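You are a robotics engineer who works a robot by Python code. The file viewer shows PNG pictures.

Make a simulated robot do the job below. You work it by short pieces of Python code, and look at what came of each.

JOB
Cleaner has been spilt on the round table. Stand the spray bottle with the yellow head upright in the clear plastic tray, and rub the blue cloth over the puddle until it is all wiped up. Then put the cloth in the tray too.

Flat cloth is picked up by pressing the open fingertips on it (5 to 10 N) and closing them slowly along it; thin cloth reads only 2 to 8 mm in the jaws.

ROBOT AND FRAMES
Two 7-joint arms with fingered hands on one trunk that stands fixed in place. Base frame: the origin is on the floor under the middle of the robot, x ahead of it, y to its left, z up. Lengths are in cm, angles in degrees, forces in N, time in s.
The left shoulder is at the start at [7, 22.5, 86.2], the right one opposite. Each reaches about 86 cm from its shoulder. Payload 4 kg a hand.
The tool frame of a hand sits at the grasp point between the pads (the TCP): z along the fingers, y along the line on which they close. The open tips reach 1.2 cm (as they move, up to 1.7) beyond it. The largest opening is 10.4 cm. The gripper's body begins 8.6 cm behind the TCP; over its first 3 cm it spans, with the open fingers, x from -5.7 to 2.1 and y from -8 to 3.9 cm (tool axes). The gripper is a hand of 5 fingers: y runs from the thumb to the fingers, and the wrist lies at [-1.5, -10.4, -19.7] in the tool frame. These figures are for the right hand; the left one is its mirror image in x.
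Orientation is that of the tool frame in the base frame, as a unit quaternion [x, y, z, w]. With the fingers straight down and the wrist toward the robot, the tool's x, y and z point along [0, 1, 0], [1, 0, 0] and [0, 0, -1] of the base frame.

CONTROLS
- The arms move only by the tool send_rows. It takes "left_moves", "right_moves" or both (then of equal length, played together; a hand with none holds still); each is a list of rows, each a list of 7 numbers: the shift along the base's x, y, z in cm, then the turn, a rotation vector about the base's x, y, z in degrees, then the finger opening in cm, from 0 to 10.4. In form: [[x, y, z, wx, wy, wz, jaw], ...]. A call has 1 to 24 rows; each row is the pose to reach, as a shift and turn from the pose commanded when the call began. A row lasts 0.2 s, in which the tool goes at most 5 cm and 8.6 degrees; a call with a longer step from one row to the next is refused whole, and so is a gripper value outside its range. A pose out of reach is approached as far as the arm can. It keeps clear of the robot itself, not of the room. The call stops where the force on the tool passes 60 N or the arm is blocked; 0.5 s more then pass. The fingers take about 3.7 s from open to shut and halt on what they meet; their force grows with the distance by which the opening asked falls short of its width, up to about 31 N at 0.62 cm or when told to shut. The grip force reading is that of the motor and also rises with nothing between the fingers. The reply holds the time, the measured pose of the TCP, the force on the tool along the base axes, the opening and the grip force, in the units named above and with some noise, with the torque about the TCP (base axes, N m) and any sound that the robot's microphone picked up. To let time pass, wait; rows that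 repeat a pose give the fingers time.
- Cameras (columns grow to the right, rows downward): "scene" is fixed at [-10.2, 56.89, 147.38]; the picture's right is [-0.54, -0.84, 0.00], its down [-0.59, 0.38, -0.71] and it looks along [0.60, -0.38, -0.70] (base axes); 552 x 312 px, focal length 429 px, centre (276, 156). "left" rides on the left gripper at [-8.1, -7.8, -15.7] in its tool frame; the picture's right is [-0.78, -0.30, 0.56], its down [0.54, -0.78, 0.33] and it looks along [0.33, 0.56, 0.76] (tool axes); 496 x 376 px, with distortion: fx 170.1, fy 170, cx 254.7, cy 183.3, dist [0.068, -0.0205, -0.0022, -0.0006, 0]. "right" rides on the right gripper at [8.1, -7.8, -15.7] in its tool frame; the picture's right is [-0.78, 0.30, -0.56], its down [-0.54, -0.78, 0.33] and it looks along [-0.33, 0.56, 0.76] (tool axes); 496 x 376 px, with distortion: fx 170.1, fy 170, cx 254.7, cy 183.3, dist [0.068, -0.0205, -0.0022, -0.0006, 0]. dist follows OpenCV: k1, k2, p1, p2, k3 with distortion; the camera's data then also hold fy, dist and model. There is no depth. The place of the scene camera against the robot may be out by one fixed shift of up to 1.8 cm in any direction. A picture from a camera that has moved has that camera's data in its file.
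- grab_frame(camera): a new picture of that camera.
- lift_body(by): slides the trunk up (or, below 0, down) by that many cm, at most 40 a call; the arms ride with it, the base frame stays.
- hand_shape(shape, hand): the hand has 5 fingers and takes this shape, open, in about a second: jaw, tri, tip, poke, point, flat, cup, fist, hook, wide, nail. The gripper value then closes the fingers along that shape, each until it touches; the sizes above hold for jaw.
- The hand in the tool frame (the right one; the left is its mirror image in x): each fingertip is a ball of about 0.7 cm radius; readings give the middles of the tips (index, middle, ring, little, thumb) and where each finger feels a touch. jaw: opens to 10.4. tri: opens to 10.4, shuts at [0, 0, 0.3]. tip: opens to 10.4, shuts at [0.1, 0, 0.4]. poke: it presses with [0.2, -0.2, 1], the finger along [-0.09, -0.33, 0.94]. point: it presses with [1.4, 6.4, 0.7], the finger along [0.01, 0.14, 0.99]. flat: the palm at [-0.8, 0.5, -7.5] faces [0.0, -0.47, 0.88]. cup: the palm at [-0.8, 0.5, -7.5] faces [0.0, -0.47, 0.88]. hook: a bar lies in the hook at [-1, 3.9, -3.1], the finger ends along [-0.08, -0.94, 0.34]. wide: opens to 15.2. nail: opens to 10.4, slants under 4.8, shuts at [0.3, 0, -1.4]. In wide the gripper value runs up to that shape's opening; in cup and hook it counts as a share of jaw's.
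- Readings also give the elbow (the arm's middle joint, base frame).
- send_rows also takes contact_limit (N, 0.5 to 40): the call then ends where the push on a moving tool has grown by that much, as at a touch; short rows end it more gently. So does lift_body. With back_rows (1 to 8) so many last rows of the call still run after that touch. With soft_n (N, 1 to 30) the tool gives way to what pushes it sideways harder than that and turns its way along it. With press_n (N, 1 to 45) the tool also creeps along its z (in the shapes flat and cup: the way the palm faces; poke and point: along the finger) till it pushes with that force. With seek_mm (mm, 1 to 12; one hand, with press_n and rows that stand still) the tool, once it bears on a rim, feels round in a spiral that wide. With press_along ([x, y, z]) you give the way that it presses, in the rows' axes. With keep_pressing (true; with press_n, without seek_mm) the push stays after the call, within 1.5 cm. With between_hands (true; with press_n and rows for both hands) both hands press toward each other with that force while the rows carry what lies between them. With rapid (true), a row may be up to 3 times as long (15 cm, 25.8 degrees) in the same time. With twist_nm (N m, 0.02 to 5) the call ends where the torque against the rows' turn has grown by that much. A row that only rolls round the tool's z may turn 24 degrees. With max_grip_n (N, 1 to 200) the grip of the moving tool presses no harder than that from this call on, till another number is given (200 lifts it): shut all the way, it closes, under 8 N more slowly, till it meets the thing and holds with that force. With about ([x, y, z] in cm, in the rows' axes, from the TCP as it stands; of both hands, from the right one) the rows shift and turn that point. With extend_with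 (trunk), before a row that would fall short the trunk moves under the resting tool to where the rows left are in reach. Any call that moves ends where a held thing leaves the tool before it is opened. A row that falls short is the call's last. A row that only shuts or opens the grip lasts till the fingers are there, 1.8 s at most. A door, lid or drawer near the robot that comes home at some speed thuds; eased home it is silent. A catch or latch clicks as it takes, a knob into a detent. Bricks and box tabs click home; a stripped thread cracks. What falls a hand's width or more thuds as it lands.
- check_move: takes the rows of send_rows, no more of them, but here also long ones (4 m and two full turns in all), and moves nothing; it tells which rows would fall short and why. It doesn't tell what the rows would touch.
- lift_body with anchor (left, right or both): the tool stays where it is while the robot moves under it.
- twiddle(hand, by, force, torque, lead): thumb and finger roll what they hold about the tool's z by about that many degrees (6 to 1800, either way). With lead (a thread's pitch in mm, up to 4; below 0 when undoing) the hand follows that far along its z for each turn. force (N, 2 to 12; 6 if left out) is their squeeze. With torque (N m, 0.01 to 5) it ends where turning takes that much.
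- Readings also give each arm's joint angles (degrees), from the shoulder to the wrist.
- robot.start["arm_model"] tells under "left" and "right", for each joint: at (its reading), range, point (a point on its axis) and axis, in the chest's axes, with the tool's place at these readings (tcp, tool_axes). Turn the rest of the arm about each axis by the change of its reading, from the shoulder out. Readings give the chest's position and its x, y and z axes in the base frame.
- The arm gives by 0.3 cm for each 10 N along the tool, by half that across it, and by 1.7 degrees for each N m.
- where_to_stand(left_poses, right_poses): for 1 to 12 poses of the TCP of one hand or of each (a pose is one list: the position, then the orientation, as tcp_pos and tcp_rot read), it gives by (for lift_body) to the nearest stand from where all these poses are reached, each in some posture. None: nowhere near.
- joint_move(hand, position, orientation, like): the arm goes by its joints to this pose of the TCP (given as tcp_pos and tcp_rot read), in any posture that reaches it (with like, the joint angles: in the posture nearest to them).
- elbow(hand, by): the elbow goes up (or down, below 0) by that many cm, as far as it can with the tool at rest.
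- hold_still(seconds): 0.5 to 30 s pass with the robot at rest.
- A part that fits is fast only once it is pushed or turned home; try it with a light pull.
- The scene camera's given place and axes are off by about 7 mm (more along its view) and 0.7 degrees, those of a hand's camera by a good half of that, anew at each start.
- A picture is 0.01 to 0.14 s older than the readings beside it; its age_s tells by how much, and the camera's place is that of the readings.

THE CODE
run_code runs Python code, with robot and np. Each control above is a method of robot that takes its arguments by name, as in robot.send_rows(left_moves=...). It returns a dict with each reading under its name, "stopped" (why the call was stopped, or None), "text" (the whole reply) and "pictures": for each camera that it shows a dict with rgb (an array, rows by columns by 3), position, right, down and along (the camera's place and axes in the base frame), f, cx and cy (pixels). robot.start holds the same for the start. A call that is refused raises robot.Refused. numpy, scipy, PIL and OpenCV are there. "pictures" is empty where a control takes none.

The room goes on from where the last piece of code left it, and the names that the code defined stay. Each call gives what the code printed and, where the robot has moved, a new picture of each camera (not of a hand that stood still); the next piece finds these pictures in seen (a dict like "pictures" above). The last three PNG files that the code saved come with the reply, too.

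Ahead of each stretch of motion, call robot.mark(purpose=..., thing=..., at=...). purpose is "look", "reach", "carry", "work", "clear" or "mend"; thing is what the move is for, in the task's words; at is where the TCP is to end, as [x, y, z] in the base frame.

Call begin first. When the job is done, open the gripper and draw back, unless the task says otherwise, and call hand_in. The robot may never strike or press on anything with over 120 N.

Request:
begin()

```text
The code runs in /workdir/runs/start0.
time_s: 0.0
left_tcp_pos: [52.11, 31.88, 78.85]
left_tcp_rot: [0.707, 0.707, -0.001, 0.0]
left_ft_force: [0.8, 0.0, 0.9]
left_wrist_torque: [0.0, -0.02, 0.0]
left_gripper_width: 10.39
left_grasp_force: 0.2
left_shape: jaw
left_fingertips: [[-0.54, 5.73, 0.35], [1.13, 5.89, 0.38], [2.75, 6.05, 0.06], [4.3, 5.6, -1.94], [0.03, -5.87, 0.21]]
left_joint angles: [55.9, 49.4, -17.5, 113.7, 56.1, -109.4, 30.9]
left_elbow: [25.93, 47.35, 75.73]
right_tcp_pos: [59.41, -14.17, 72.56]
right_tcp_rot: [0.707, 0.707, 0.0, 0.0]
right_ft_force: [-0.1, -0.2, -0.5]
right_wrist_torque: [-0.04, -0.02, -0.02]
right_gripper_width: 10.37
right_grasp_force: 0.1
right_shape: jaw
right_fingertips: [[0.58, 5.73, 0.24], [-1.09, 5.85, 0.43], [-2.79, 5.8, 0.01], [-4.32, 5.76, -1.94], [0.06, -5.82, 0.22]]
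right_joint angles: [69.7, 32.1, -51.5, 103.2, 45.2, -98.6, 50.8]
right_elbow: [34.44, -38.68, 77.07]
trunk travel left (down, up): [-35.7, 58.3]
chest position: [0.13, 0.03, 86.01]
chest axes: [[1.0, -0.0002, -0.0002], [0.0002, 1.0, -0.0001], [0.0002, 0.0001, 1.0]]
at 0 s; pictures: scene, right, left
```

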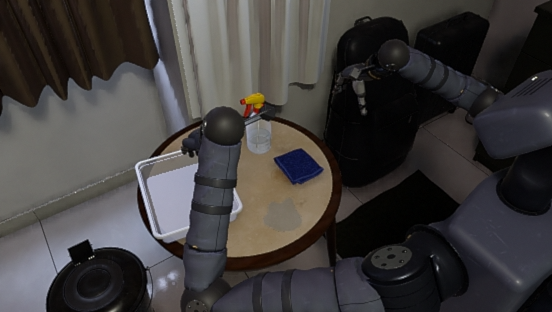

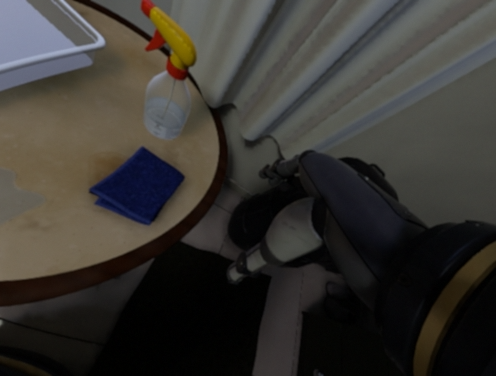

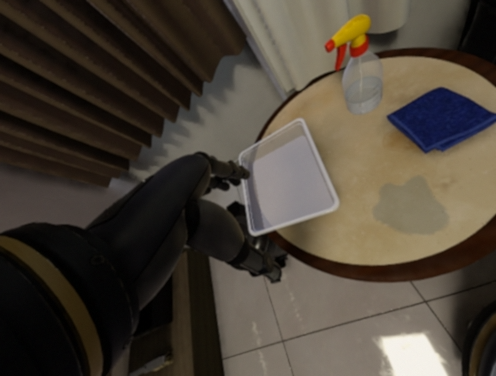

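```python
import cv2, json
from PIL import Image
S=robot.start
print(S.keys())
P0=S['pictures']
for k,p in P0.items():
    print(k,{a:b for a,b in p.items() if a!='rgb'})
    im=Image.fromarray(p['rgb']); im.resize((im.width*3,im.height*3),Image.LANCZOS).save(f'{k}0.png')
print(S['arm_model'])
```

```text
dict_keys(['stopped', 'text', 'time_s', 'left_tcp_pos', 'left_tcp_rot', 'left_ft_force', 'left_wrist_torque', 'left_gripper_width', 'left_grasp_force', 'left_shape', 'left_fingertips', 'left_joint angles', 'left_elbow', 'right_tcp_pos', 'right_tcp_rot', 'right_ft_force', 'right_wrist_torque', 'right_gripper_width', 'right_grasp_force', 'right_shape', 'right_fingertips', 'right_joint angles', 'right_elbow', 'trunk travel left (down, up)', 'chest position', 'chest axes', 'pictures', 'arm_model'])
scene {'position': array([-10.2 ,  56.89, 147.38]), 'right': array([-0.5406, -0.8413,  0.    ]), 'down': array([-0.5918,  0.3803, -0.7108]), 'along': array([ 0.598 , -0.3842, -0.7034]), 'f': 428.6, 'cx': 276.0, 'cy': 156.0, 'age_s': 0.037}
right {'position': array([51.51, -5.96, 88.13]), 'right': array([ 0.2982, -0.7758,  0.5562]), 'down': array([-0.7765, -0.5361, -0.3314]), 'along': array([ 0.5552, -0.333 , -0.7621]), 'f': 170.1, 'cx': 254.7, 'cy': 183.3, 'fy': 170.0, 'dist': array([ 0.068 , -0.0205, -0.0022, -0.0006,  0.    ]), 'model': 'radial', 'age_s': 0.021}
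left {'position': array([44.41, 23.79, 94.56]), 'right': array([-0.2952, -0.7758, -0.5577]), 'down': array([-0.7766,  0.5348, -0.3329]), 'along': array([ 0.5564,  0.3349, -0.7604]), 'f': 170.1, 'cx': 254.7, 'cy': 183.3, 'fy': 170.0, 'dist': array([ 0.068 , -0.0205, -0.0022, -0.0006,  0.    ]), 'model': 'radial', 'age_s': 0.017}
{'left': {'at': [55.95, 49.43, -17.54, 113.69, 56.11, -109.41, 30.93], 'range': [[-66.0, 170.0], [-23.0, 147.0], [-147.0, 147.0], [2.0, 144.0], [-164.0, 164.0], [-115.0, 115.0], [-172.0, 172.0]], 'point': [[6.99, 15.49, 0.01], [6.99, 22.49, 0.01], [12.32, 30.01, -3.59], [26.22, 47.17, -10.68], [32.21, 43.59, -3.35], [41.61, 33.37, 12.51], [44.92, 33.37, 8.12]], 'axis': [[0.0, -1.0, -0.0001], [0.5598, -0.0001, 0.8286], [-0.539, -0.7596, 0.3641], [0.4314, -0.6201, -0.6553], [-0.446, 0.4847, -0.7524], [-0.4105, -0.8578, -0.3093], [-0.6019, 0.0001, 0.7986]], 'slides': [False, False, False, False, False, False, False], 'tcp': [52.06, 31.87, -7.22], 'tool_axes': [[0.0001, 1.0, 0.0], [1.0, -0.0001, 0.0001], [0.0001, 0.0, -1.0]]}, 'right': {'at': [69.7, 32.07, -51.49, 103.21, 45.17, -98.63, 50.83], 'range': [[-66.0, 170.0], [-23.0, 147.0], [-147.0, 147.0], [2.0, 144.0], [-164.0, 164.0], [-115.0, 115.0], [-172.0, 172.0]], 'point': [[6.99, -15.51, 0.01], [6.99, -22.51, 0.01], [14.85, -27.76, -2.9], [34.43, -38.7, -8.81], [40.3, -31.83, -4.27], [48.9, -15.66, 6.18], [52.21, -15.66, 1.79]], 'axis': [[0.0, -1.0, -0.0001], [-0.3467, 0.0001, -0.938], [0.7948, -0.5309, -0.2939], [-0.0388, -0.5277, 0.8485], [0.4079, 0.7668, 0.4956], [0.6195, -0.6312, 0.4667], [0.6018, 0.0003, -0.7986]], 'slides': [False, False, False, False, False, False, False], 'tcp': [59.34, -14.16, -13.54], 'tool_axes': [[-0.0005, 1.0, -0.0001], [1.0, 0.0005, 0.0], [0.0, -0.0001, -1.0]]}}
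at 0 s; pictures: scene0.png, right0.png, left0.png
```

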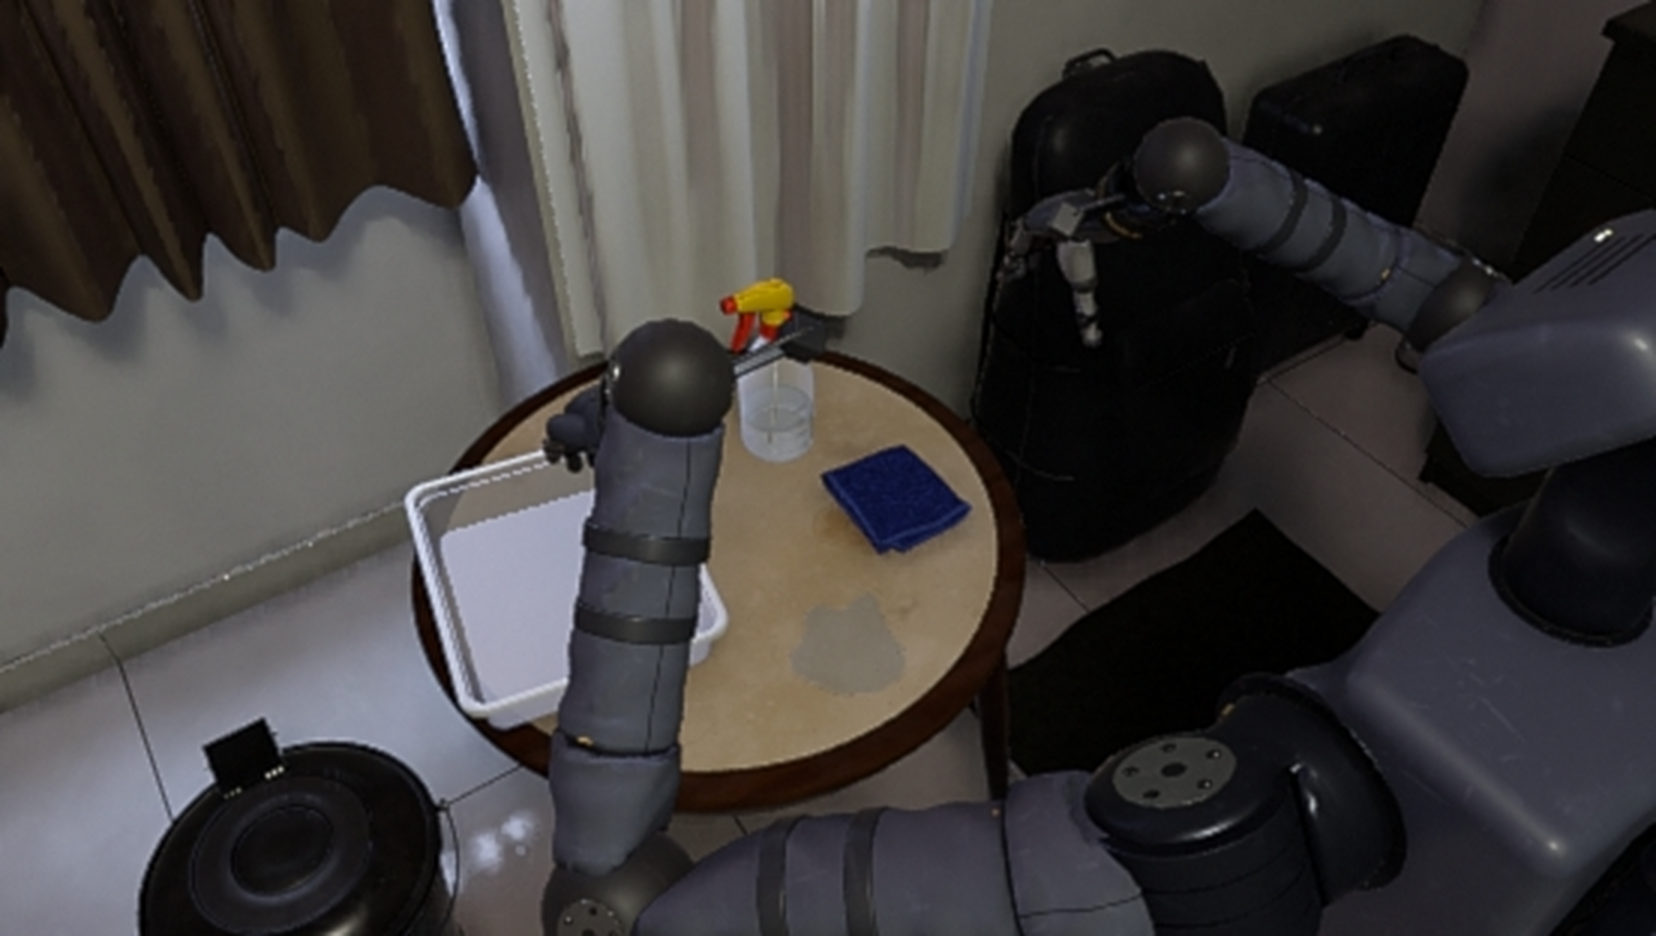

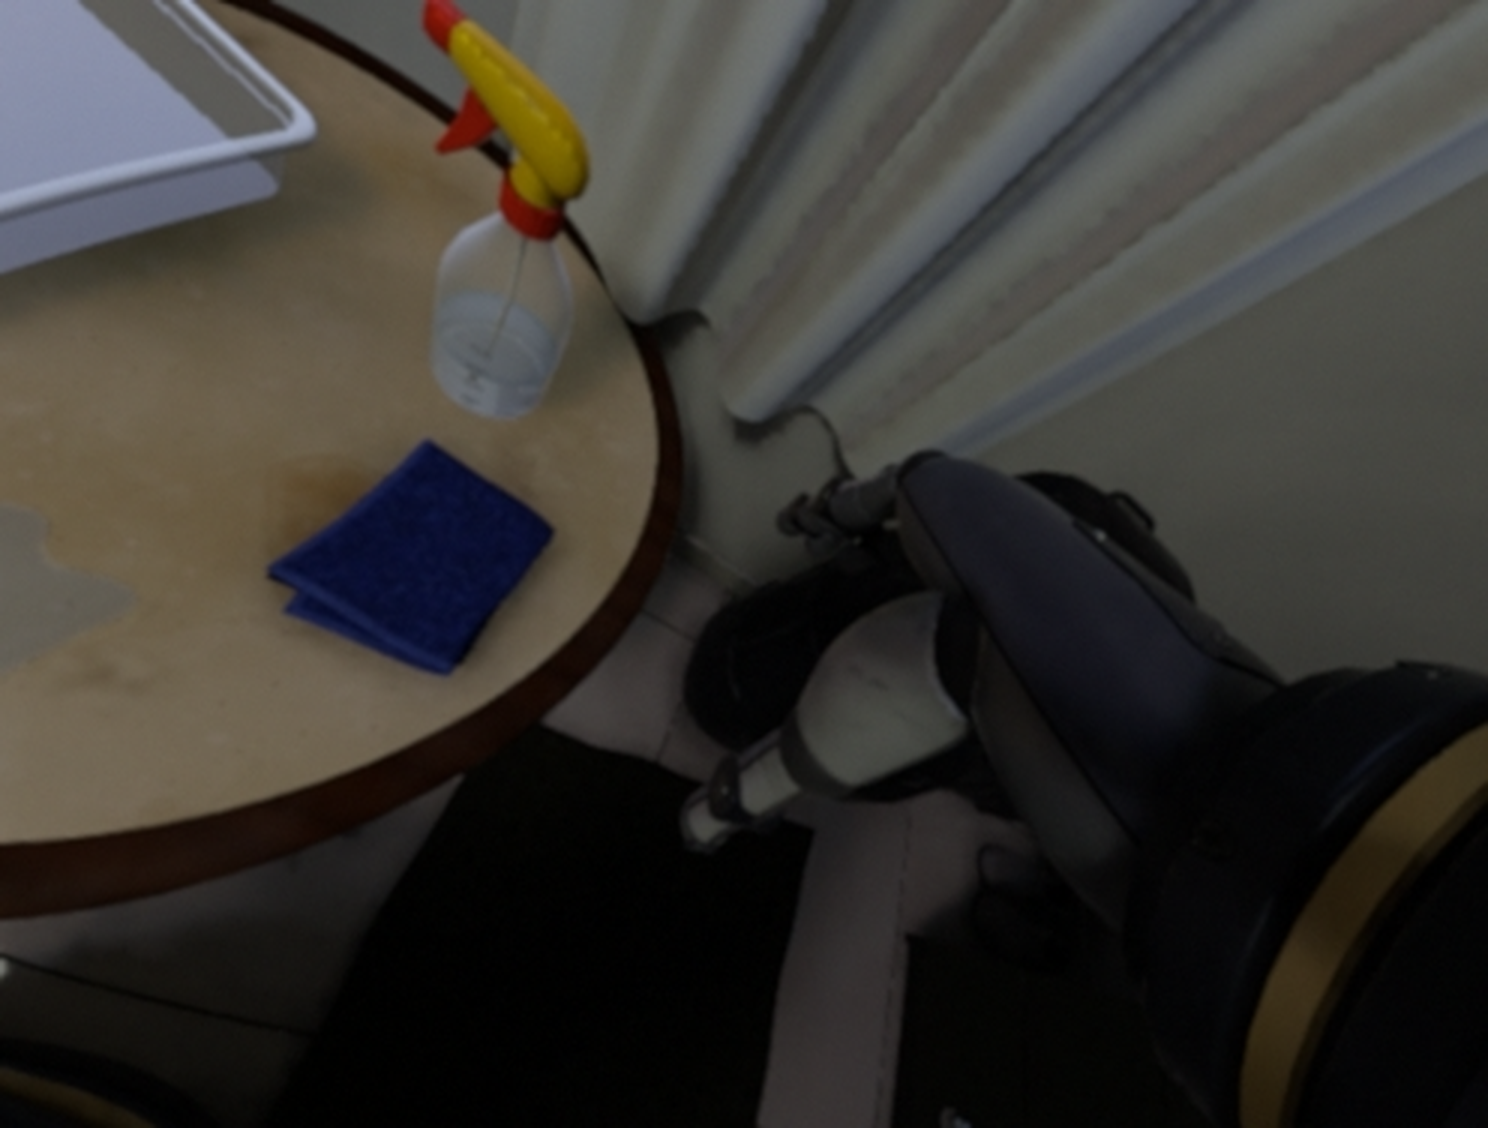

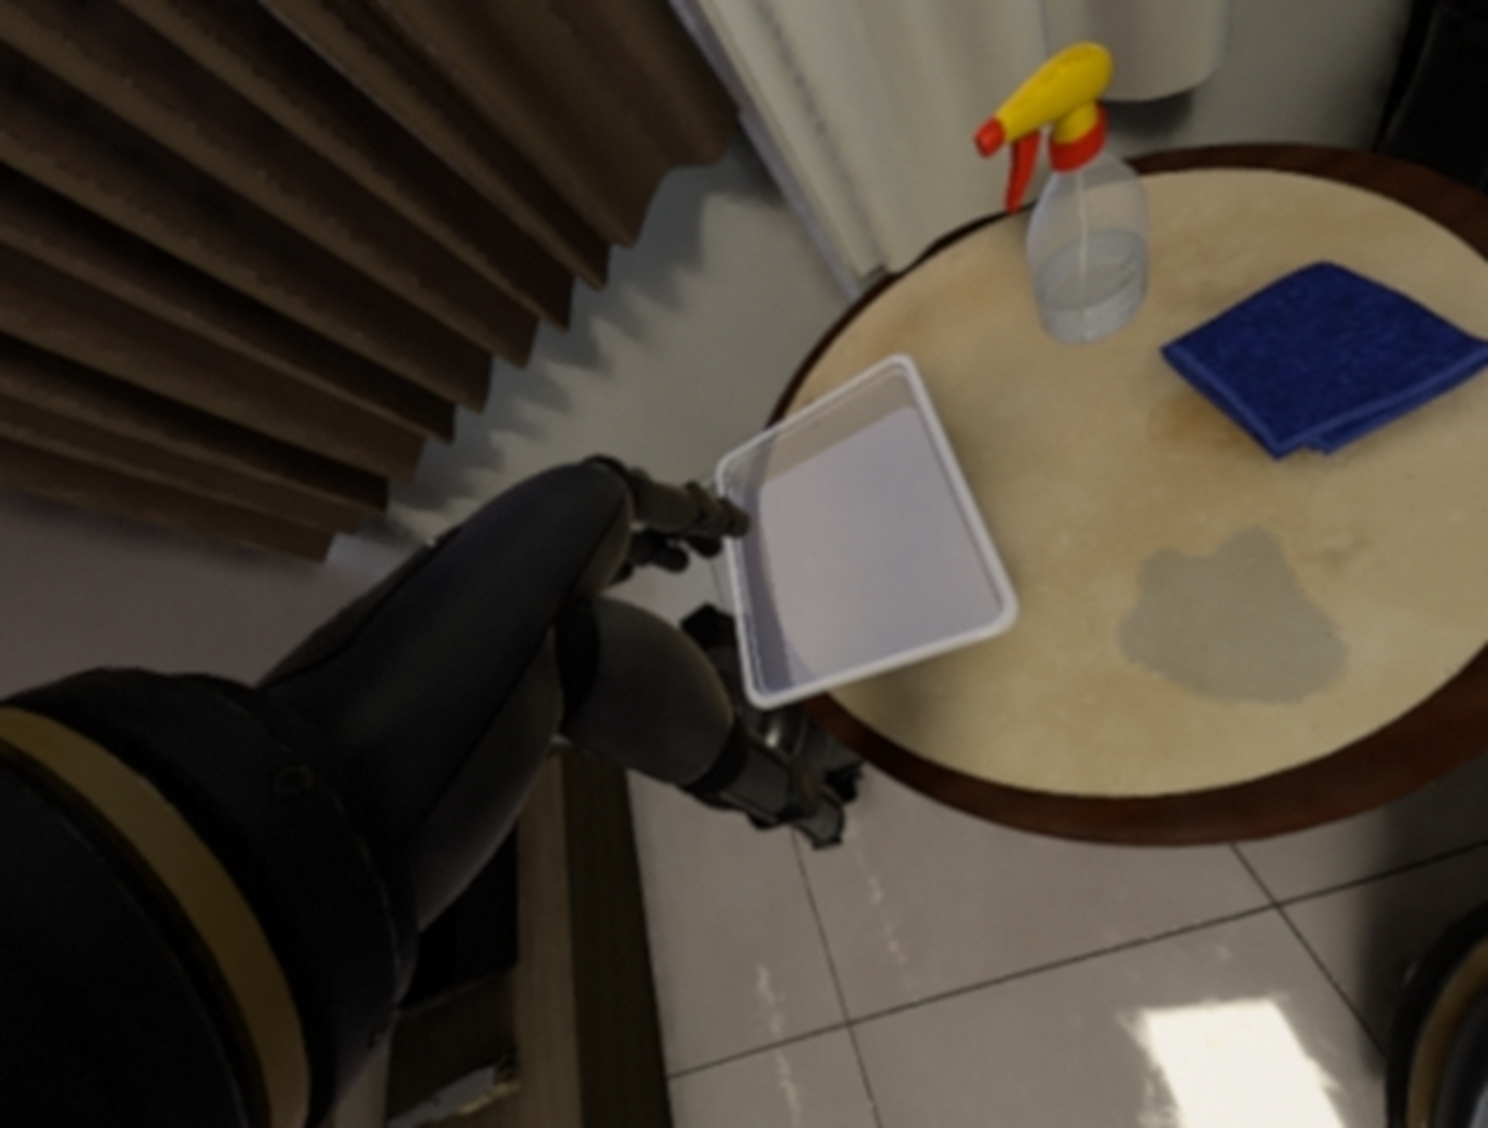

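```python
from scipy.spatial.transform import Rotation as Rot
def ray(p,u,v):
    if 'dist' in p:
        K=np.array([[p['f'],0,p['cx']],[0,p['fy'],p['cy']],[0,0,1]])
        x,y=cv2.undistortPointsIter(np.array([[[u,v]]],float),K,np.array(p['dist']),None,None,(cv2.TERM_CRITERIA_COUNT|cv2.TERM_CRITERIA_EPS,100,1e-9))[0,0]
    else:
        x,y=(u-p['cx'])/p['f'],(v-p['cy'])/p['f']
    d=np.array(p['right'])*x+np.array(p['down'])*y+np.array(p['along'])
    return np.array(p['position'],float),d/np.linalg.norm(d)
def proj(p,X):
    X=np.atleast_2d(np.array(X,float))-p['position']
    c=np.stack([X@p['right'],X@p['down'],X@p['along']],1)
    x,y=c[:,0]/c[:,2],c[:,1]/c[:,2]
    if 'dist' in p:
        k1,k2,p1,p2,k3=p['dist']; r2=x*x+y*y; f=1+k1*r2+k2*r2**2+k3*r2**3
        x,y=x*f+2*p1*x*y+p2*(r2+2*x*x), y*f+p1*(r2+2*y*y)+2*p2*x*y
    return np.stack([p['f']*x+p['cx'],p.get('fy',p['f'])*y+p['cy']],1)
def tri(obs):
    A=np.zeros((3,3));b=np.zeros(3);rs=[]
    for p,u,v in obs:
        o,d=ray(p,u,v);M=np.eye(3)-np.outer(d,d);A+=M;b+=M@o;rs.append((o,M))
    X=np.linalg.solve(A,b)
    return X.round(2),[round(float(np.linalg.norm(M@(X-o))),2) for o,M in rs]
def onz(p,u,v,z):
    o,d=ray(p,u,v);return (o+d*(z-o[2])/d[2])
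sc,R_,L_=P0['scene'],P0['right'],P0['left']
def t3(s=None,r=None,l=None):
    obs=[(p,q[0]/3,q[1]/3) for p,q in ((sc,s),(R_,r),(L_,l)) if q is not None]
    return tri(obs)
print('cloth A',t3((822,477),(428,440),(1161,350)))
print('cloth B',t3((903,445),(554,531),(1325,262)))
print('cloth C',t3((970,508),(450,672),None))
print('cloth D',t3((880,552),(268,572),(1279,458)))
print('cloth D2',t3((897,551),(286,609),(1326,452)))
print('nozzle',t3((726,305),(435,5),(985,143)))
print('trigger tip',t3((735,350),(440,150),(1012,212)))
print('collar',t3((772,330),(531,212),(1077,143)))
print('tray far right',t3(None,(312,130),(905,358)))
print('tray near right',t3((724,622),None,(1014,618)))
print('tray near left',t3((470,714),None,(757,705)))
print('tray far left',t3((408,493),None,(718,465)))
def crop(p,box,s,name):
    im=Image.fromarray(p['rgb']).crop(box); im=im.resize((im.width*s,im.height*s),Image.BICUBIC); im.save(name)
crop(R_,(120,0,220,150),8,'a.png');crop(L_,(310,0,410,130),8,'b.png');crop(sc,(220,80,340,200),8,'c.png')
```

```text
cloth A (array([71.56,  4.53, 49.27]), [0.69, 0.54, 0.15])
cloth B (array([70.27, -5.48, 49.74]), [0.96, 0.67, 0.33])
cloth C (array([58.19, -5.27, 51.09]), [0.72, 0.72])
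cloth D (array([59.25,  5.36, 49.46]), [0.68, 0.56, 0.18])
cloth D2 (array([58.12,  3.64, 49.56]), [1.0, 0.87, 0.16])
nozzle (array([79.85, 10.5 , 69.52]), [0.58, 0.2, 0.45])
trigger tip (array([79.86,  9.76, 63.4 ]), [0.67, 0.43, 0.33])
collar (array([80.35,  4.89, 63.8 ]), [0.67, 0.48, 0.46])
tray far right (array([83.72, 19.95, 53.82]), [0.09, 0.09])
tray near right (array([55.93, 25.18, 55.65]), [0.35, 0.35])
tray near left (array([60.19, 48.18, 53.91]), [0.31, 0.31])
tray far left (array([89.17, 43.59, 53.67]), [0.22, 0.22])
at 0 s; pictures: a.png, b.png, c.png
```

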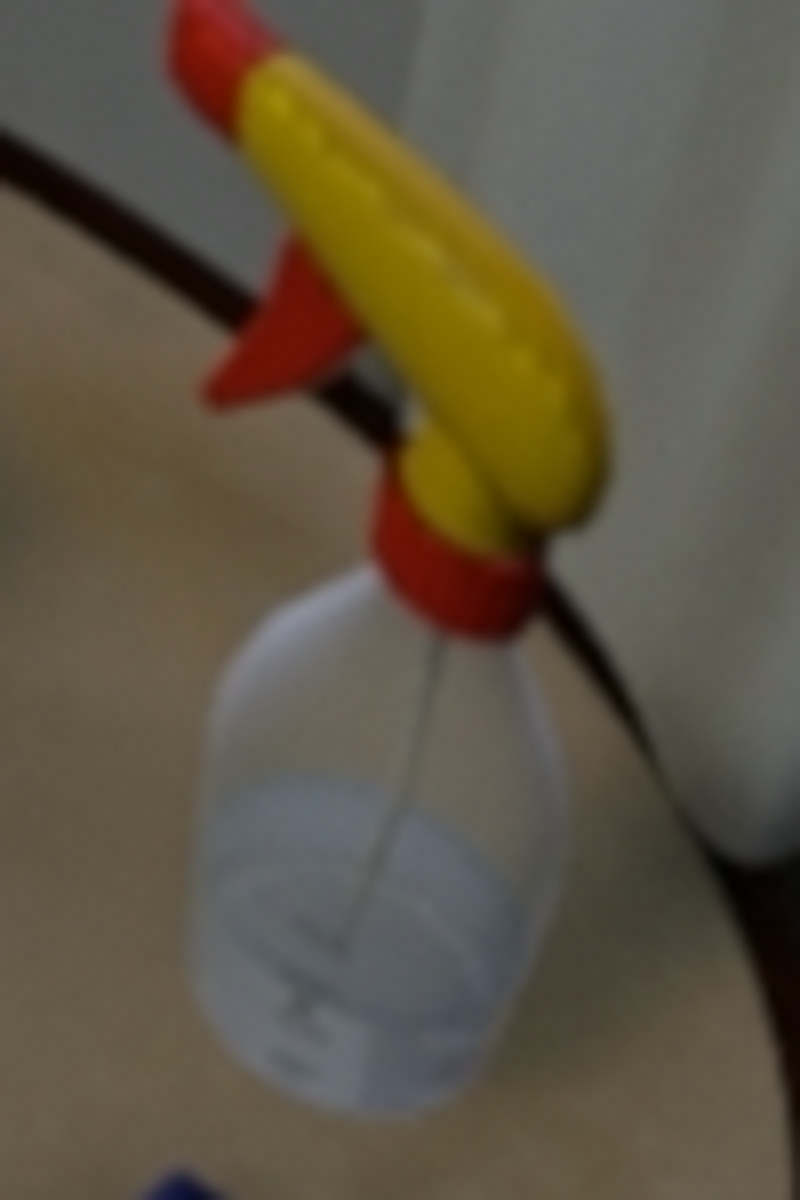

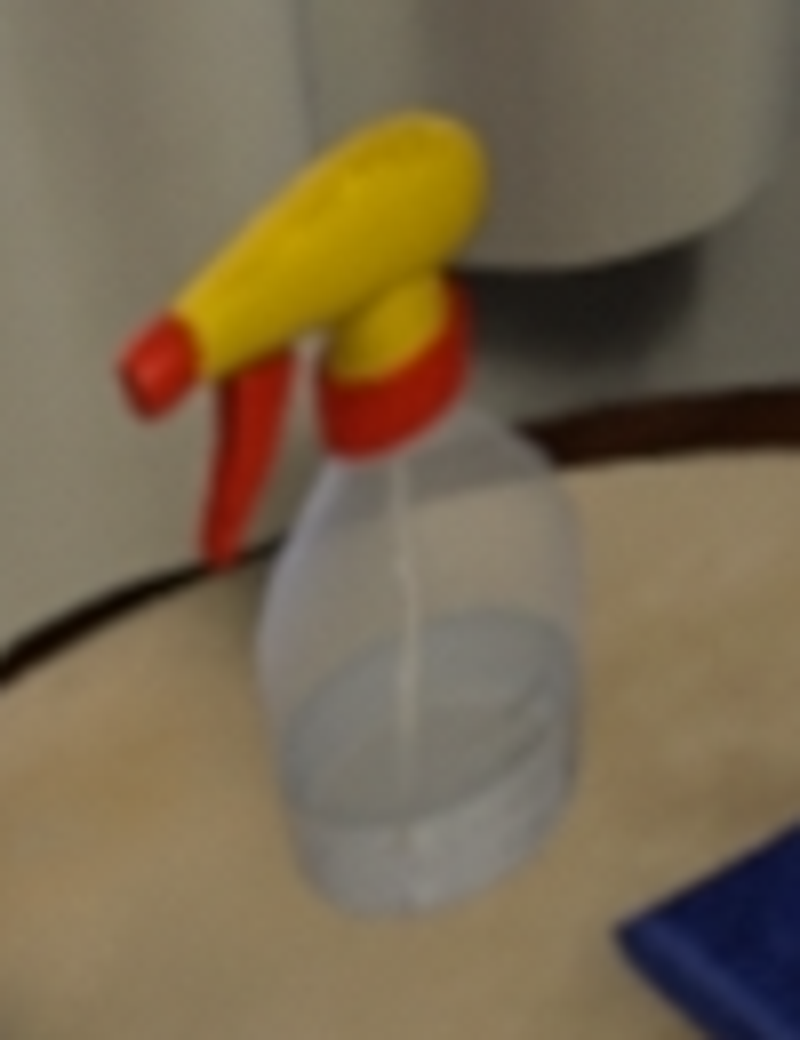

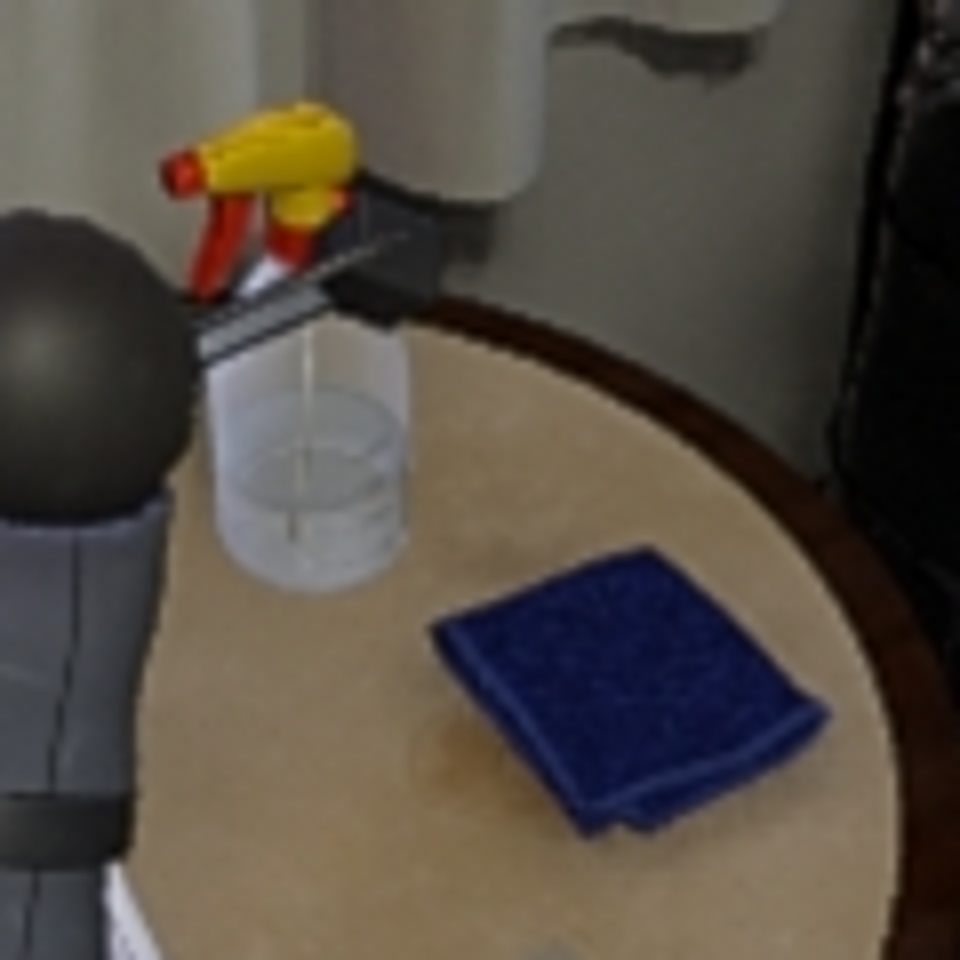

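```python
for n,a in dict(A=((428,440),(1161,350)),B=((554,531),(1325,262)),D=((268,572),(1279,458)),D2=((286,609),(1326,452)),trig=((440,150),(1012,212)),collar=((531,212),(1077,143)),pud=((135,603),(1260,526))).items(): print(n,t3(None,*a))
def topdown(p,z,x0=35,x1=105,y0=-20,y1=55,s=12,grid=True):
    xs=np.arange(x1,x0,-1/s);ys=np.arange(y1,y0,-1/s)
    Y,X=np.meshgrid(ys,xs);W=np.stack([X.ravel(),Y.ravel(),np.full(X.size,z)],1)
    uv=proj(p,W).astype(np.float32)-0.5
    d=W-p['position'];cz=d@p['along']/np.linalg.norm(d,axis=1);uv[cz<0.42]=-10
    im=cv2.remap(p['rgb'],uv[:,0].reshape(X.shape),uv[:,1].reshape(X.shape),cv2.INTER_CUBIC)
    if grid:
        ov=im.copy()
        for x in range(int(np.ceil(x0/5)*5),int(x1),5):
            r=int((x1-x)*s);cv2.line(ov,(0,r),(im.shape[1],r),(0,255,0),1);cv2.putText(im,str(x),(2,r-2),0,0.45,(255,255,255),1);cv2.putText(ov,str(x),(2,r-2),0,0.45,(255,255,255),1)
        for y in range(int(np.ceil(y0/5)*5),int(y1),5):
            c=int((y1-y)*s);cv2.line(ov,(c,0),(c,im.shape[0]),(0,255,0),1);cv2.putText(im,str(y),(c+2,12),0,0.45,(255,255,255),1);cv2.putText(ov,str(y),(c+2,12),0,0.45,(255,255,255),1)
        im=cv2.addWeighted(im,0.8,ov,0.2,0)
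    return im
for k,p in P0.items(): Image.fromarray(topdown(p,48.5)).save(f'td_{k}.png')
```

```text
A (array([71.4 ,  4.39, 48.88]), [0.18, 0.18])
B (array([70.17, -5.86, 48.98]), [0.13, 0.13])
D (array([59.1 ,  5.18, 48.83]), [0.17, 0.17])
D2 (array([57.85,  3.29, 48.85]), [0.31, 0.31])
trig (array([79.32,  9.62, 63.46]), [0.12, 0.12])
collar (array([79.61,  4.7 , 64.1 ]), [0.22, 0.22])
pud (array([55.53,  8.57, 47.97]), [0.46, 0.46])
at 0 s; pictures: td_scene.png, td_right.png, td_left.png
```

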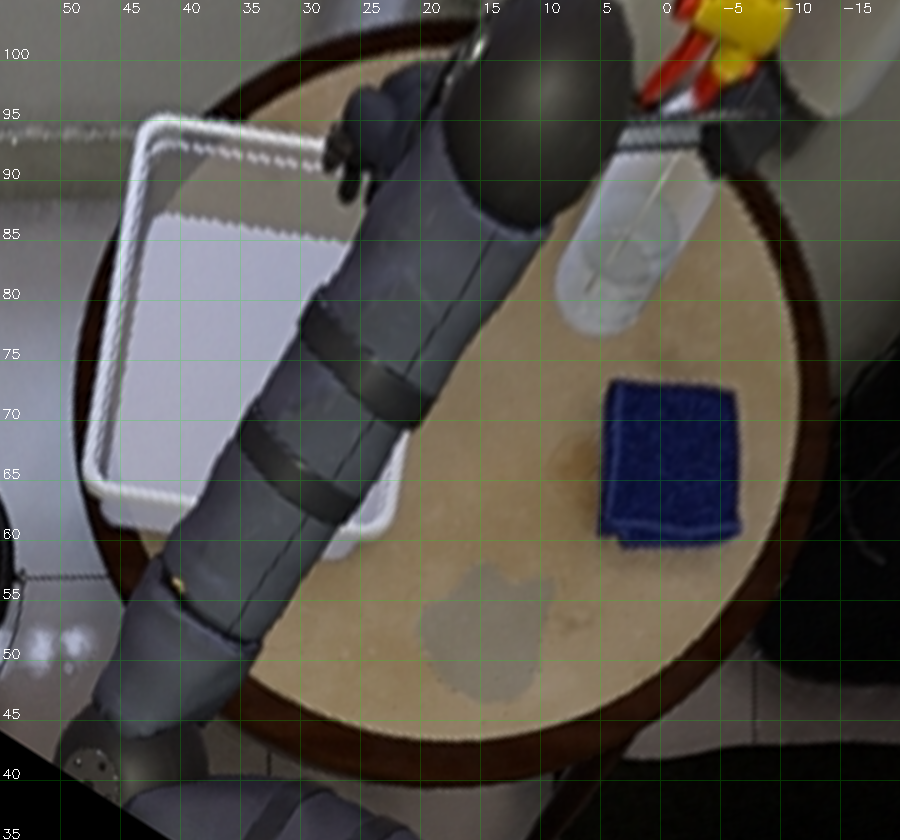

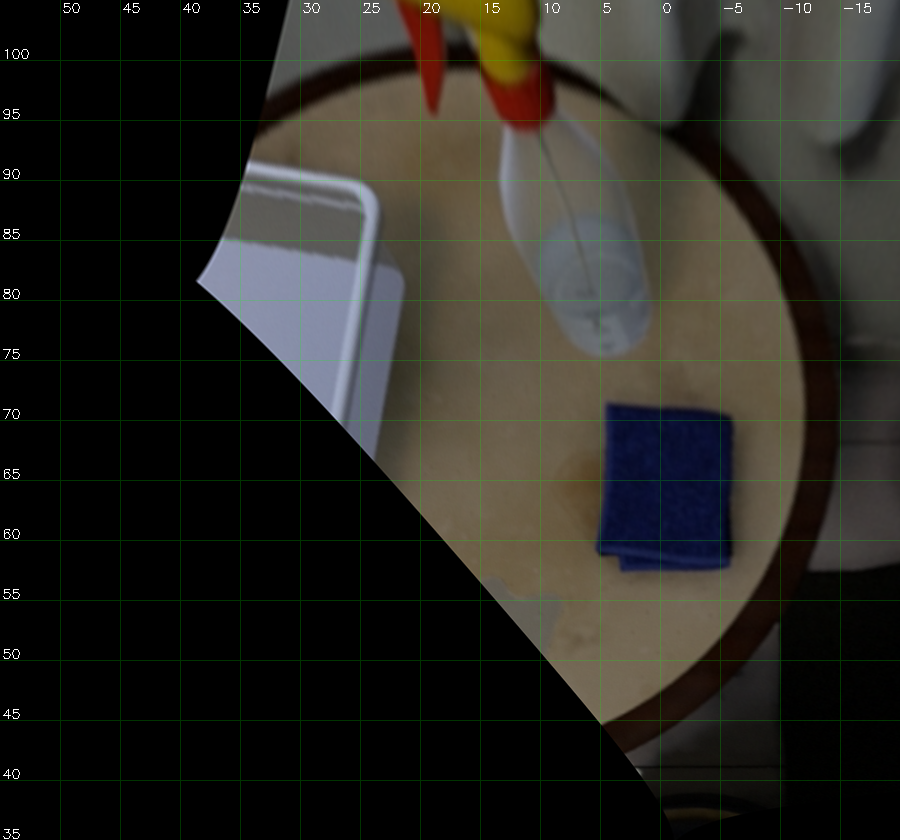

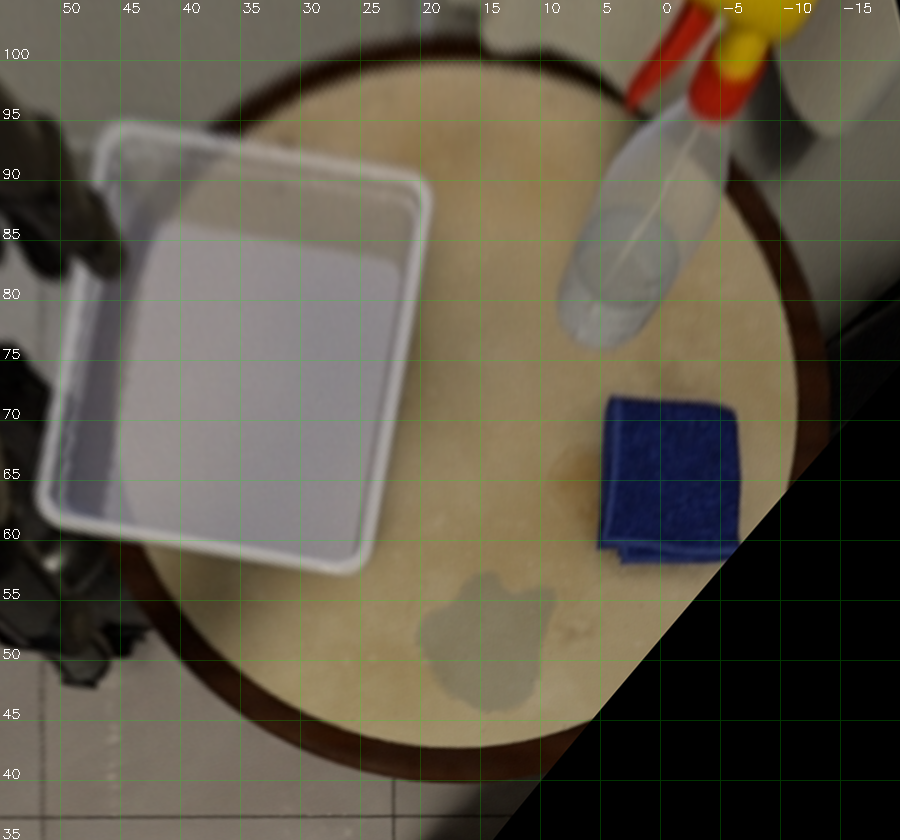

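```python
def avg(cam,n=6):
    fs=[robot.grab_frame(camera=cam)['pictures'][cam] for _ in range(n)]
    p=dict(fs[-1]);p['rgb']=np.mean([f['rgb'] for f in fs],0).astype(np.uint8);return p
A0={k:avg(k) for k in ('scene','left','right')}
def overlay(p,box,s,lines,name,gam=0.75,pts=()):
    im=np.array(Image.fromarray(p['rgb']).crop(box).resize(((box[2]-box[0])*s,(box[3]-box[1])*s),Image.BICUBIC))
    im=(255*(im/255.)**gam).astype(np.uint8)
    for l in lines:
        uv=(proj(p,l)-box[:2])*s
        cv2.polylines(im,[uv.round().astype(np.int32)],False,(0,255,0),1,cv2.LINE_AA)
    for q in pts:
        uv=((proj(p,q)-box[:2])*s)[0]; cv2.circle(im,tuple(int(a) for a in uv),4,(255,0,255),-1)
    Image.fromarray(im).save(name)
def circ(c,r,z):
    a=np.linspace(0,2*np.pi,50);return np.stack([c[0]+r*np.cos(a),c[1]+r*np.sin(a),np.full(50,z)],1)
B=(79.6,4.8)
ls=[circ(B,3.7,48.4),circ(B,3.7,53),circ(B,3.7,58),circ(B,1.7,63.2),circ(B,1.7,65),np.array([[*B,48],[*B,71]])]
overlay(A0['right'],(120,0,220,150),7,ls,'a.png');overlay(A0['left'],(310,0,410,130),8,ls,'b.png')
# views on the vertical plane x=79.6
def side(p,x,y0=-4,y1=16,z0=46,z1=74,s=30):
    ys=np.arange(y1,y0,-1/s);zs=np.arange(z1,z0,-1/s);Y,Z=np.meshgrid(ys,zs)
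    uv=proj(p,np.stack([np.full(Y.size,x),Y.ravel(),Z.ravel()],1)).astype(np.float32)-0.5
    im=cv2.remap(p['rgb'],uv[:,0].reshape(Y.shape),uv[:,1].reshape(Y.shape),cv2.INTER_CUBIC)
    for z in range(z0,z1,2): r=int((z1-z)*s);cv2.line(im,(0,r),(im.shape[1],r),(0,120,0),1);cv2.putText(im,str(z),(2,r-2),0,0.45,(255,255,255),1)
    for y in range(y0,y1,2): c=int((y1-y)*s);cv2.line(im,(c,0),(c,im.shape[0]),(0,120,0),1);cv2.putText(im,str(y),(c+2,12),0,0.45,(255,255,255),1)
    return im
Image.fromarray(np.hstack([side(A0['right'],79.6),side(A0['left'],79.6)])).save('c.png')
```

```text
at 0 s; pictures: a.png, b.png, c.png
```

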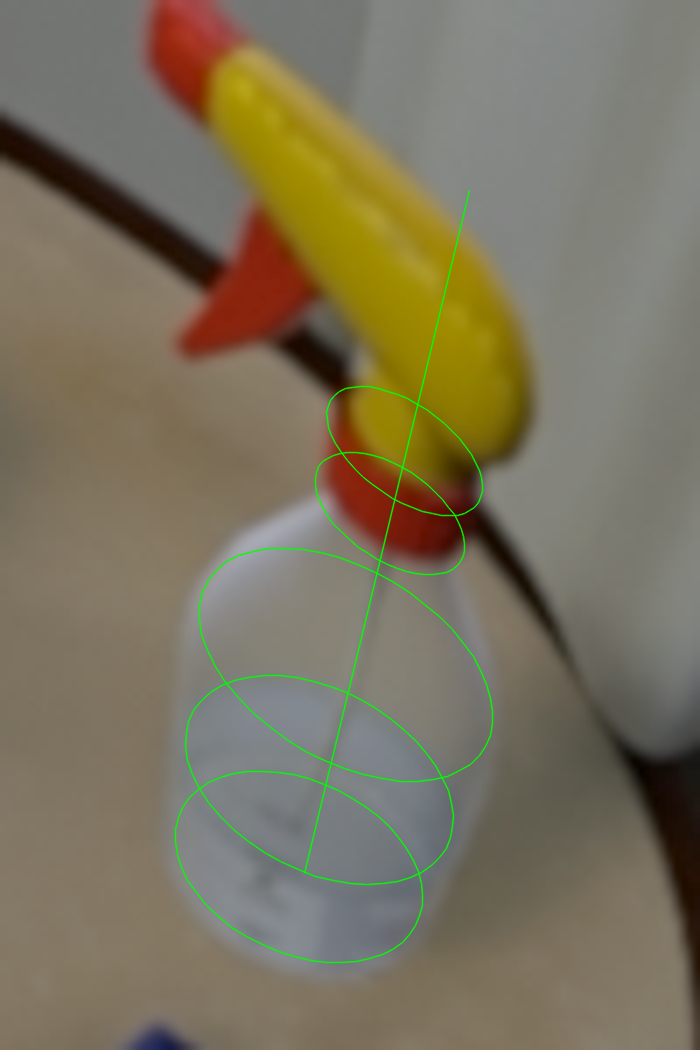

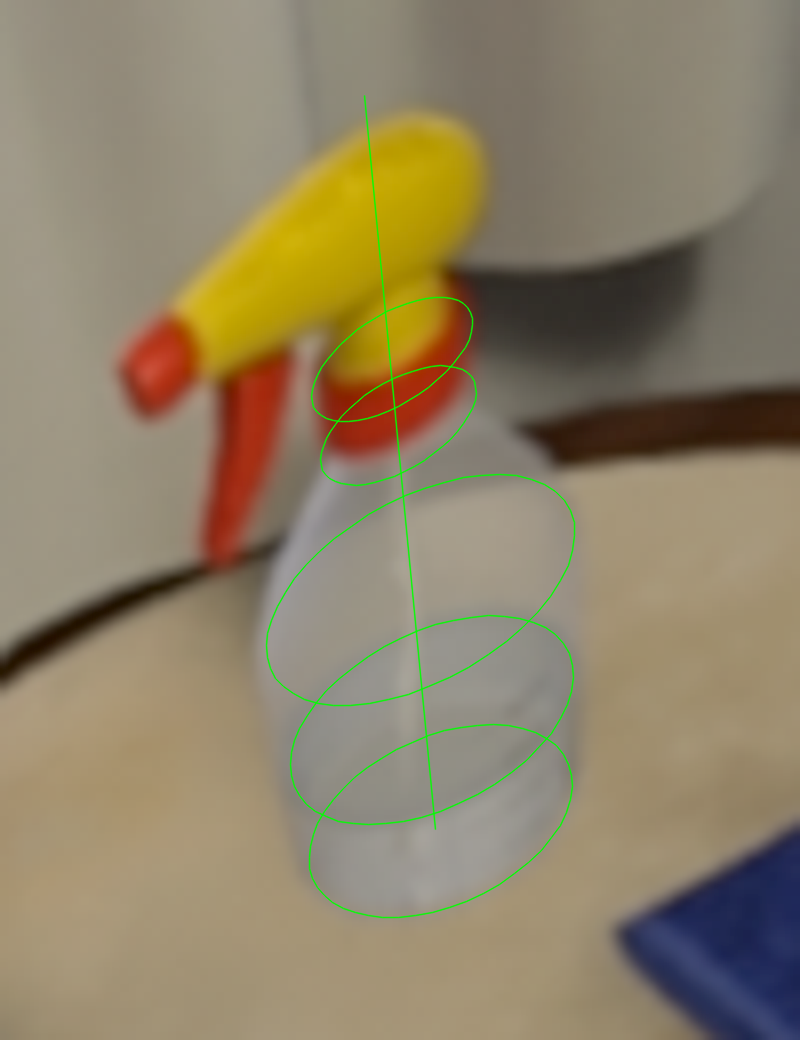

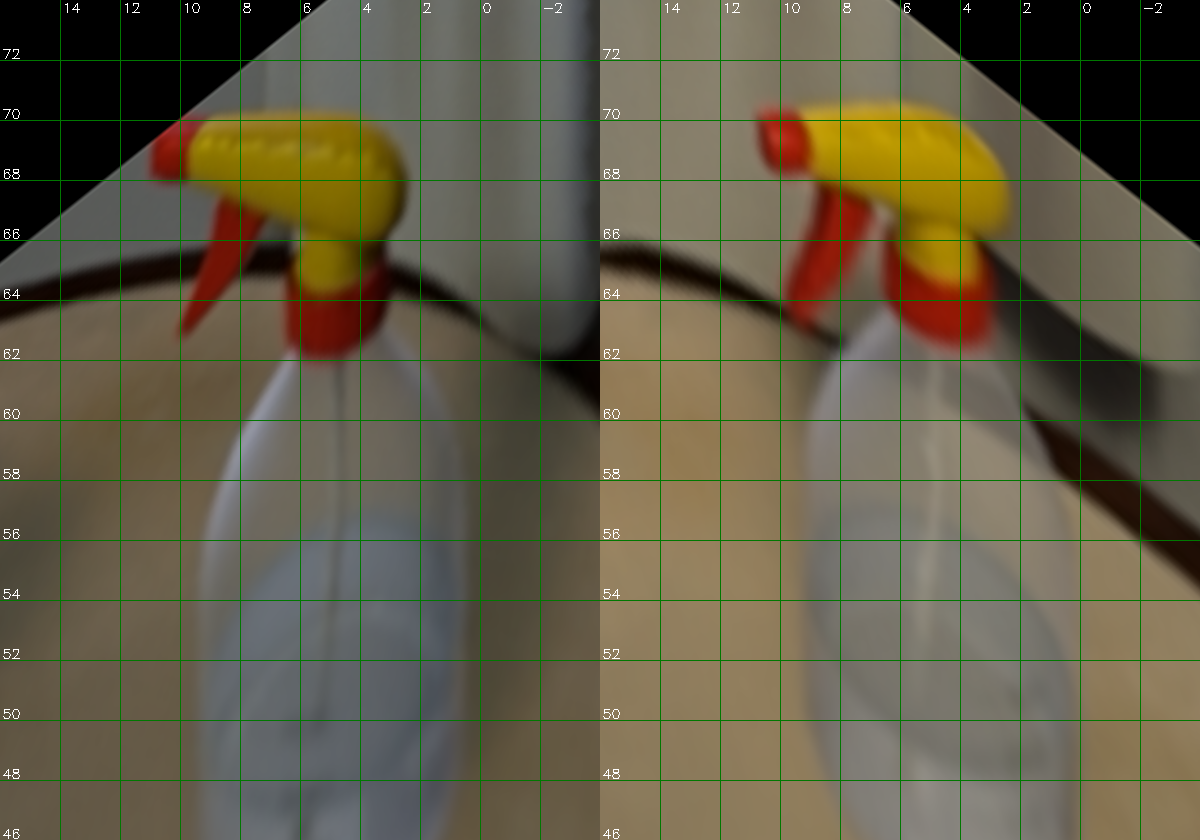

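```python
from scipy.spatial.transform import Slerp
from scipy.interpolate import CubicSpline
def sideR(yaw,pitch):
    a,b=np.radians([yaw,pitch]);z=np.array([np.cos(a)*np.cos(b),np.sin(a)*np.cos(b),-np.sin(b)]);y=np.array([-np.sin(a),np.cos(a),0])
    return Rot.from_matrix(np.stack([np.cross(y,z),y,z],1))
cur={'p':np.array(S['left_tcp_pos'],float),'R':Rot.from_quat(S['left_tcp_rot'])}
def rows_of(poses,jaw):
    js=np.broadcast_to(jaw,(len(poses),))
    return [[*map(float,np.array(p)-cur['p']),*map(float,(R*cur['R'].inv()).as_rotvec(degrees=True)),float(j)] for (p,R),j in zip(poses,js)]
def ease(n,k=0.25):
    t=(np.arange(n)+0.5)/n;v=np.minimum(1,np.minimum(t,1-t)/k);s=np.cumsum(v);return s/s[-1]
def bez(pts,s):
    pts=[np.array(q,float) for q in pts]
    while len(pts)>1: pts=[a*(1-s)+b*s for a,b in zip(pts[:-1],pts[1:])]
    return pts[0]
def path(ctrl,R1,n,k=0.25,p0=None,R0=None):
    p0=cur['p'] if p0 is None else p0;R0=cur['R'] if R0 is None else R0
    sl=Slerp([0,1],Rot.concatenate([R0,R1]))
    return [(bez([p0]+list(ctrl),s),sl(min(s,1))) for s in ease(n,k)]
def show(r):
    print('\n'.join(l for l in r['text'].split('\n') if not l.startswith(('right_','chest axes'))))
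def sync(r):
    cur['p']=np.array(r['left_tcp_pos'],float);cur['R']=Rot.from_quat(r['left_tcp_rot'])
def go(poses,jaw,**kw):
    r=robot.send_rows(left_moves=rows_of(poses,jaw),**kw)
    if r['stopped'] or 'press_n' in kw: sync(r)
    else: cur['p']=np.array(poses[-1][0],float);cur['R']=poses[-1][1]
    show(r);return r
Rg=sideR(-45,28);fw=np.array([np.cos(np.radians(-45)),np.sin(np.radians(-45)),0])
G=np.array([79.6,4.8,56.0])+0.8*fw
pre=G-9.5*Rg.apply([0,0,1])
print(G,pre,np.degrees((Rg*cur['R'].inv()).magnitude()))
ps=path([pre-10*Rg.apply([0,0,1])+[0,0,4]],Rg,15)
for p,R in ps: print(p.round(1),'wrist',(p+R.apply([1.5,-10.4,-19.7])).round(1),'little',(p+R.apply([5.8,6,-1])).round(1))
print(robot.check_move(left_moves=rows_of(ps+[(G,Rg),(G+[0,0,10],Rg),([79,32,66],sideR(-25,28)),([79,32,56],sideR(-25,28))],10.4))['text'])
```

```text
[80.16568542  4.23431458 56.        ] [74.23447224 10.16552776 60.45997985] 75.2325956303916
[52.3 31.7 78.7] wrist [41.8 33.4 98.4] little [58.2 37.6 79.7]
[52.9 31.1 78.4] wrist [42.  33.3 97.8] little [58.6 37.2 79.2]
[53.8 30.2 77.8] wrist [42.4 33.  96.8] little [59.3 36.6 78.4]
[55.1 29.  77. ] wrist [42.9 32.7 95.3] little [60.2 35.6 77.2]
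[56.5 27.6 76.2] wrist [43.3 32.1 93.6] little [61.2 34.6 75.9]
[57.9 26.2 75.3] wrist [43.8 31.4 91.8] little [62.2 33.4 74.6]
[59.3 24.8 74.4] wrist [44.3 30.6 89.9] little [63.2 32.2 73.2]
[60.8 23.5 73.6] wrist [44.7 29.6 87.9] little [64.2 30.9 71.8]
[62.2 22.1 72.7] wrist [45.2 28.4 85.8] little [65.2 29.6 70.4]
[63.6 20.7 71.9] wrist [45.8 27.1 83.7] little [66.2 28.2 69. ]
[65.  19.3 71. ] wrist [46.4 25.6 81.6] little [67.3 26.6 67.5]
[66.3 18.1 70.2] wrist [47.  24.  79.6] little [68.3 25.2 66.2]
[67.2 17.1 69.6] wrist [47.4 22.9 78.2] little [69.1 24.1 65.3]
[67.8 16.6 69.3] wrist [47.7 22.1 77.4] little [69.5 23.4 64.7]
[68.  16.4 69.2] wrist [47.8 21.9 77.1] little [69.7 23.2 64.5]
every row is in reach
left fingertips at the last pose, as now bent (base frame): [[81.9, 37.0, 56.5], [81.3, 37.4, 54.9], [80.3, 38.0, 53.6], [78.0, 38.7, 53.2], [76.6, 26.6, 56.0]]
at 0 s; pictures: scene
```

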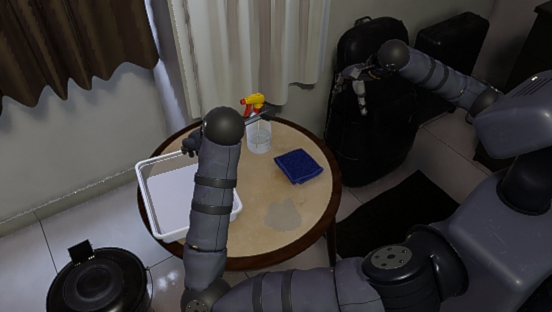

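```python
ps=path([pre-12*Rg.apply([0,0,1])+[0,0,1],pre],Rg,15)
robot.mark(purpose='reach',thing='spray bottle with the yellow head',at=[float(a) for a in G])
r=go(ps,10.4)
```

```text
time_s: 3.5
left_tcp_pos: [74.14, 10.01, 60.4]
left_tcp_rot: [0.329, 0.792, -0.197, 0.475]
left_ft_force: [0.1, 0.1, 0.2]
left_wrist_torque: [-0.02, -0.01, -0.04]
left_gripper_width: 10.39
left_grasp_force: 0.0
left_shape: jaw
left_fingertips: [[-0.54, 5.73, 0.35], [1.13, 5.89, 0.38], [2.75, 6.05, 0.06], [4.3, 5.6, -1.94], [0.03, -5.87, 0.21]]
left_joint angles: [34.5, 12.0, -28.1, 82.7, -3.4, -45.9, 102.4]
left_elbow: [26.83, 28.4, 60.47]
left joints allow a turn about the tool's z of: [150.0, -150.0]
trunk travel left (down, up): [-35.7, 58.3]
chest position: [0.13, 0.01, 86.03]
at 4 s; pictures: scene, left
```

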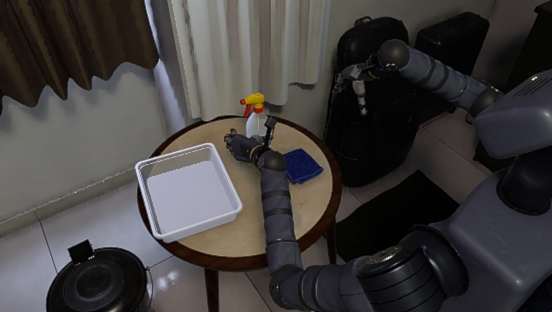

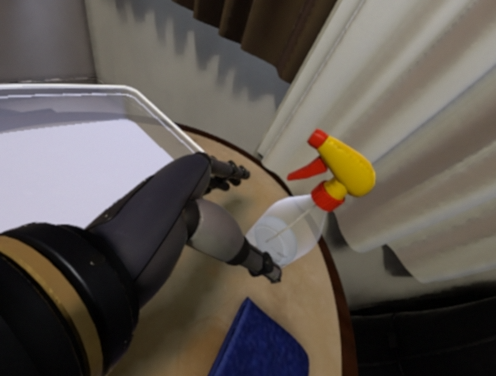

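```python
A1={k:avg(k,4) for k in ('scene','left','right')}
ls=[circ(B,4.05,48.6),circ(B,4.05,53),circ(B,4.05,57),circ(B,1.55,63.6),circ(B,1.55,65.3),np.array([[*B,48],[*B,71]])]
tips=[np.array(r['left_tcp_pos'])+Rot.from_quat(r['left_tcp_rot']).apply(t) for t in r['left_fingertips']]
overlay(A1['left'],(200,110,400,310),5,ls,'a.png',pts=tips);overlay(A1['right'],(40,0,240,170),6,ls,'b.png',pts=tips)
Image.fromarray(topdown(A1['scene'],54)).save('c.png')
print(tri([(A1['left'],326,196),(R_,531/3,212/3),(L_,1077/3,143/3)]))
print(tri([(A1['left'],247,297),(R_,428/3,440/3),(L_,1161/3,350/3)]))
```

```text
(array([79.45,  4.63, 64.26]), [0.16, 0.24, 0.26])
(array([71.18,  4.31, 49.15]), [0.23, 0.11, 0.31])
at 4 s; pictures: a.png, b.png, c.png
```

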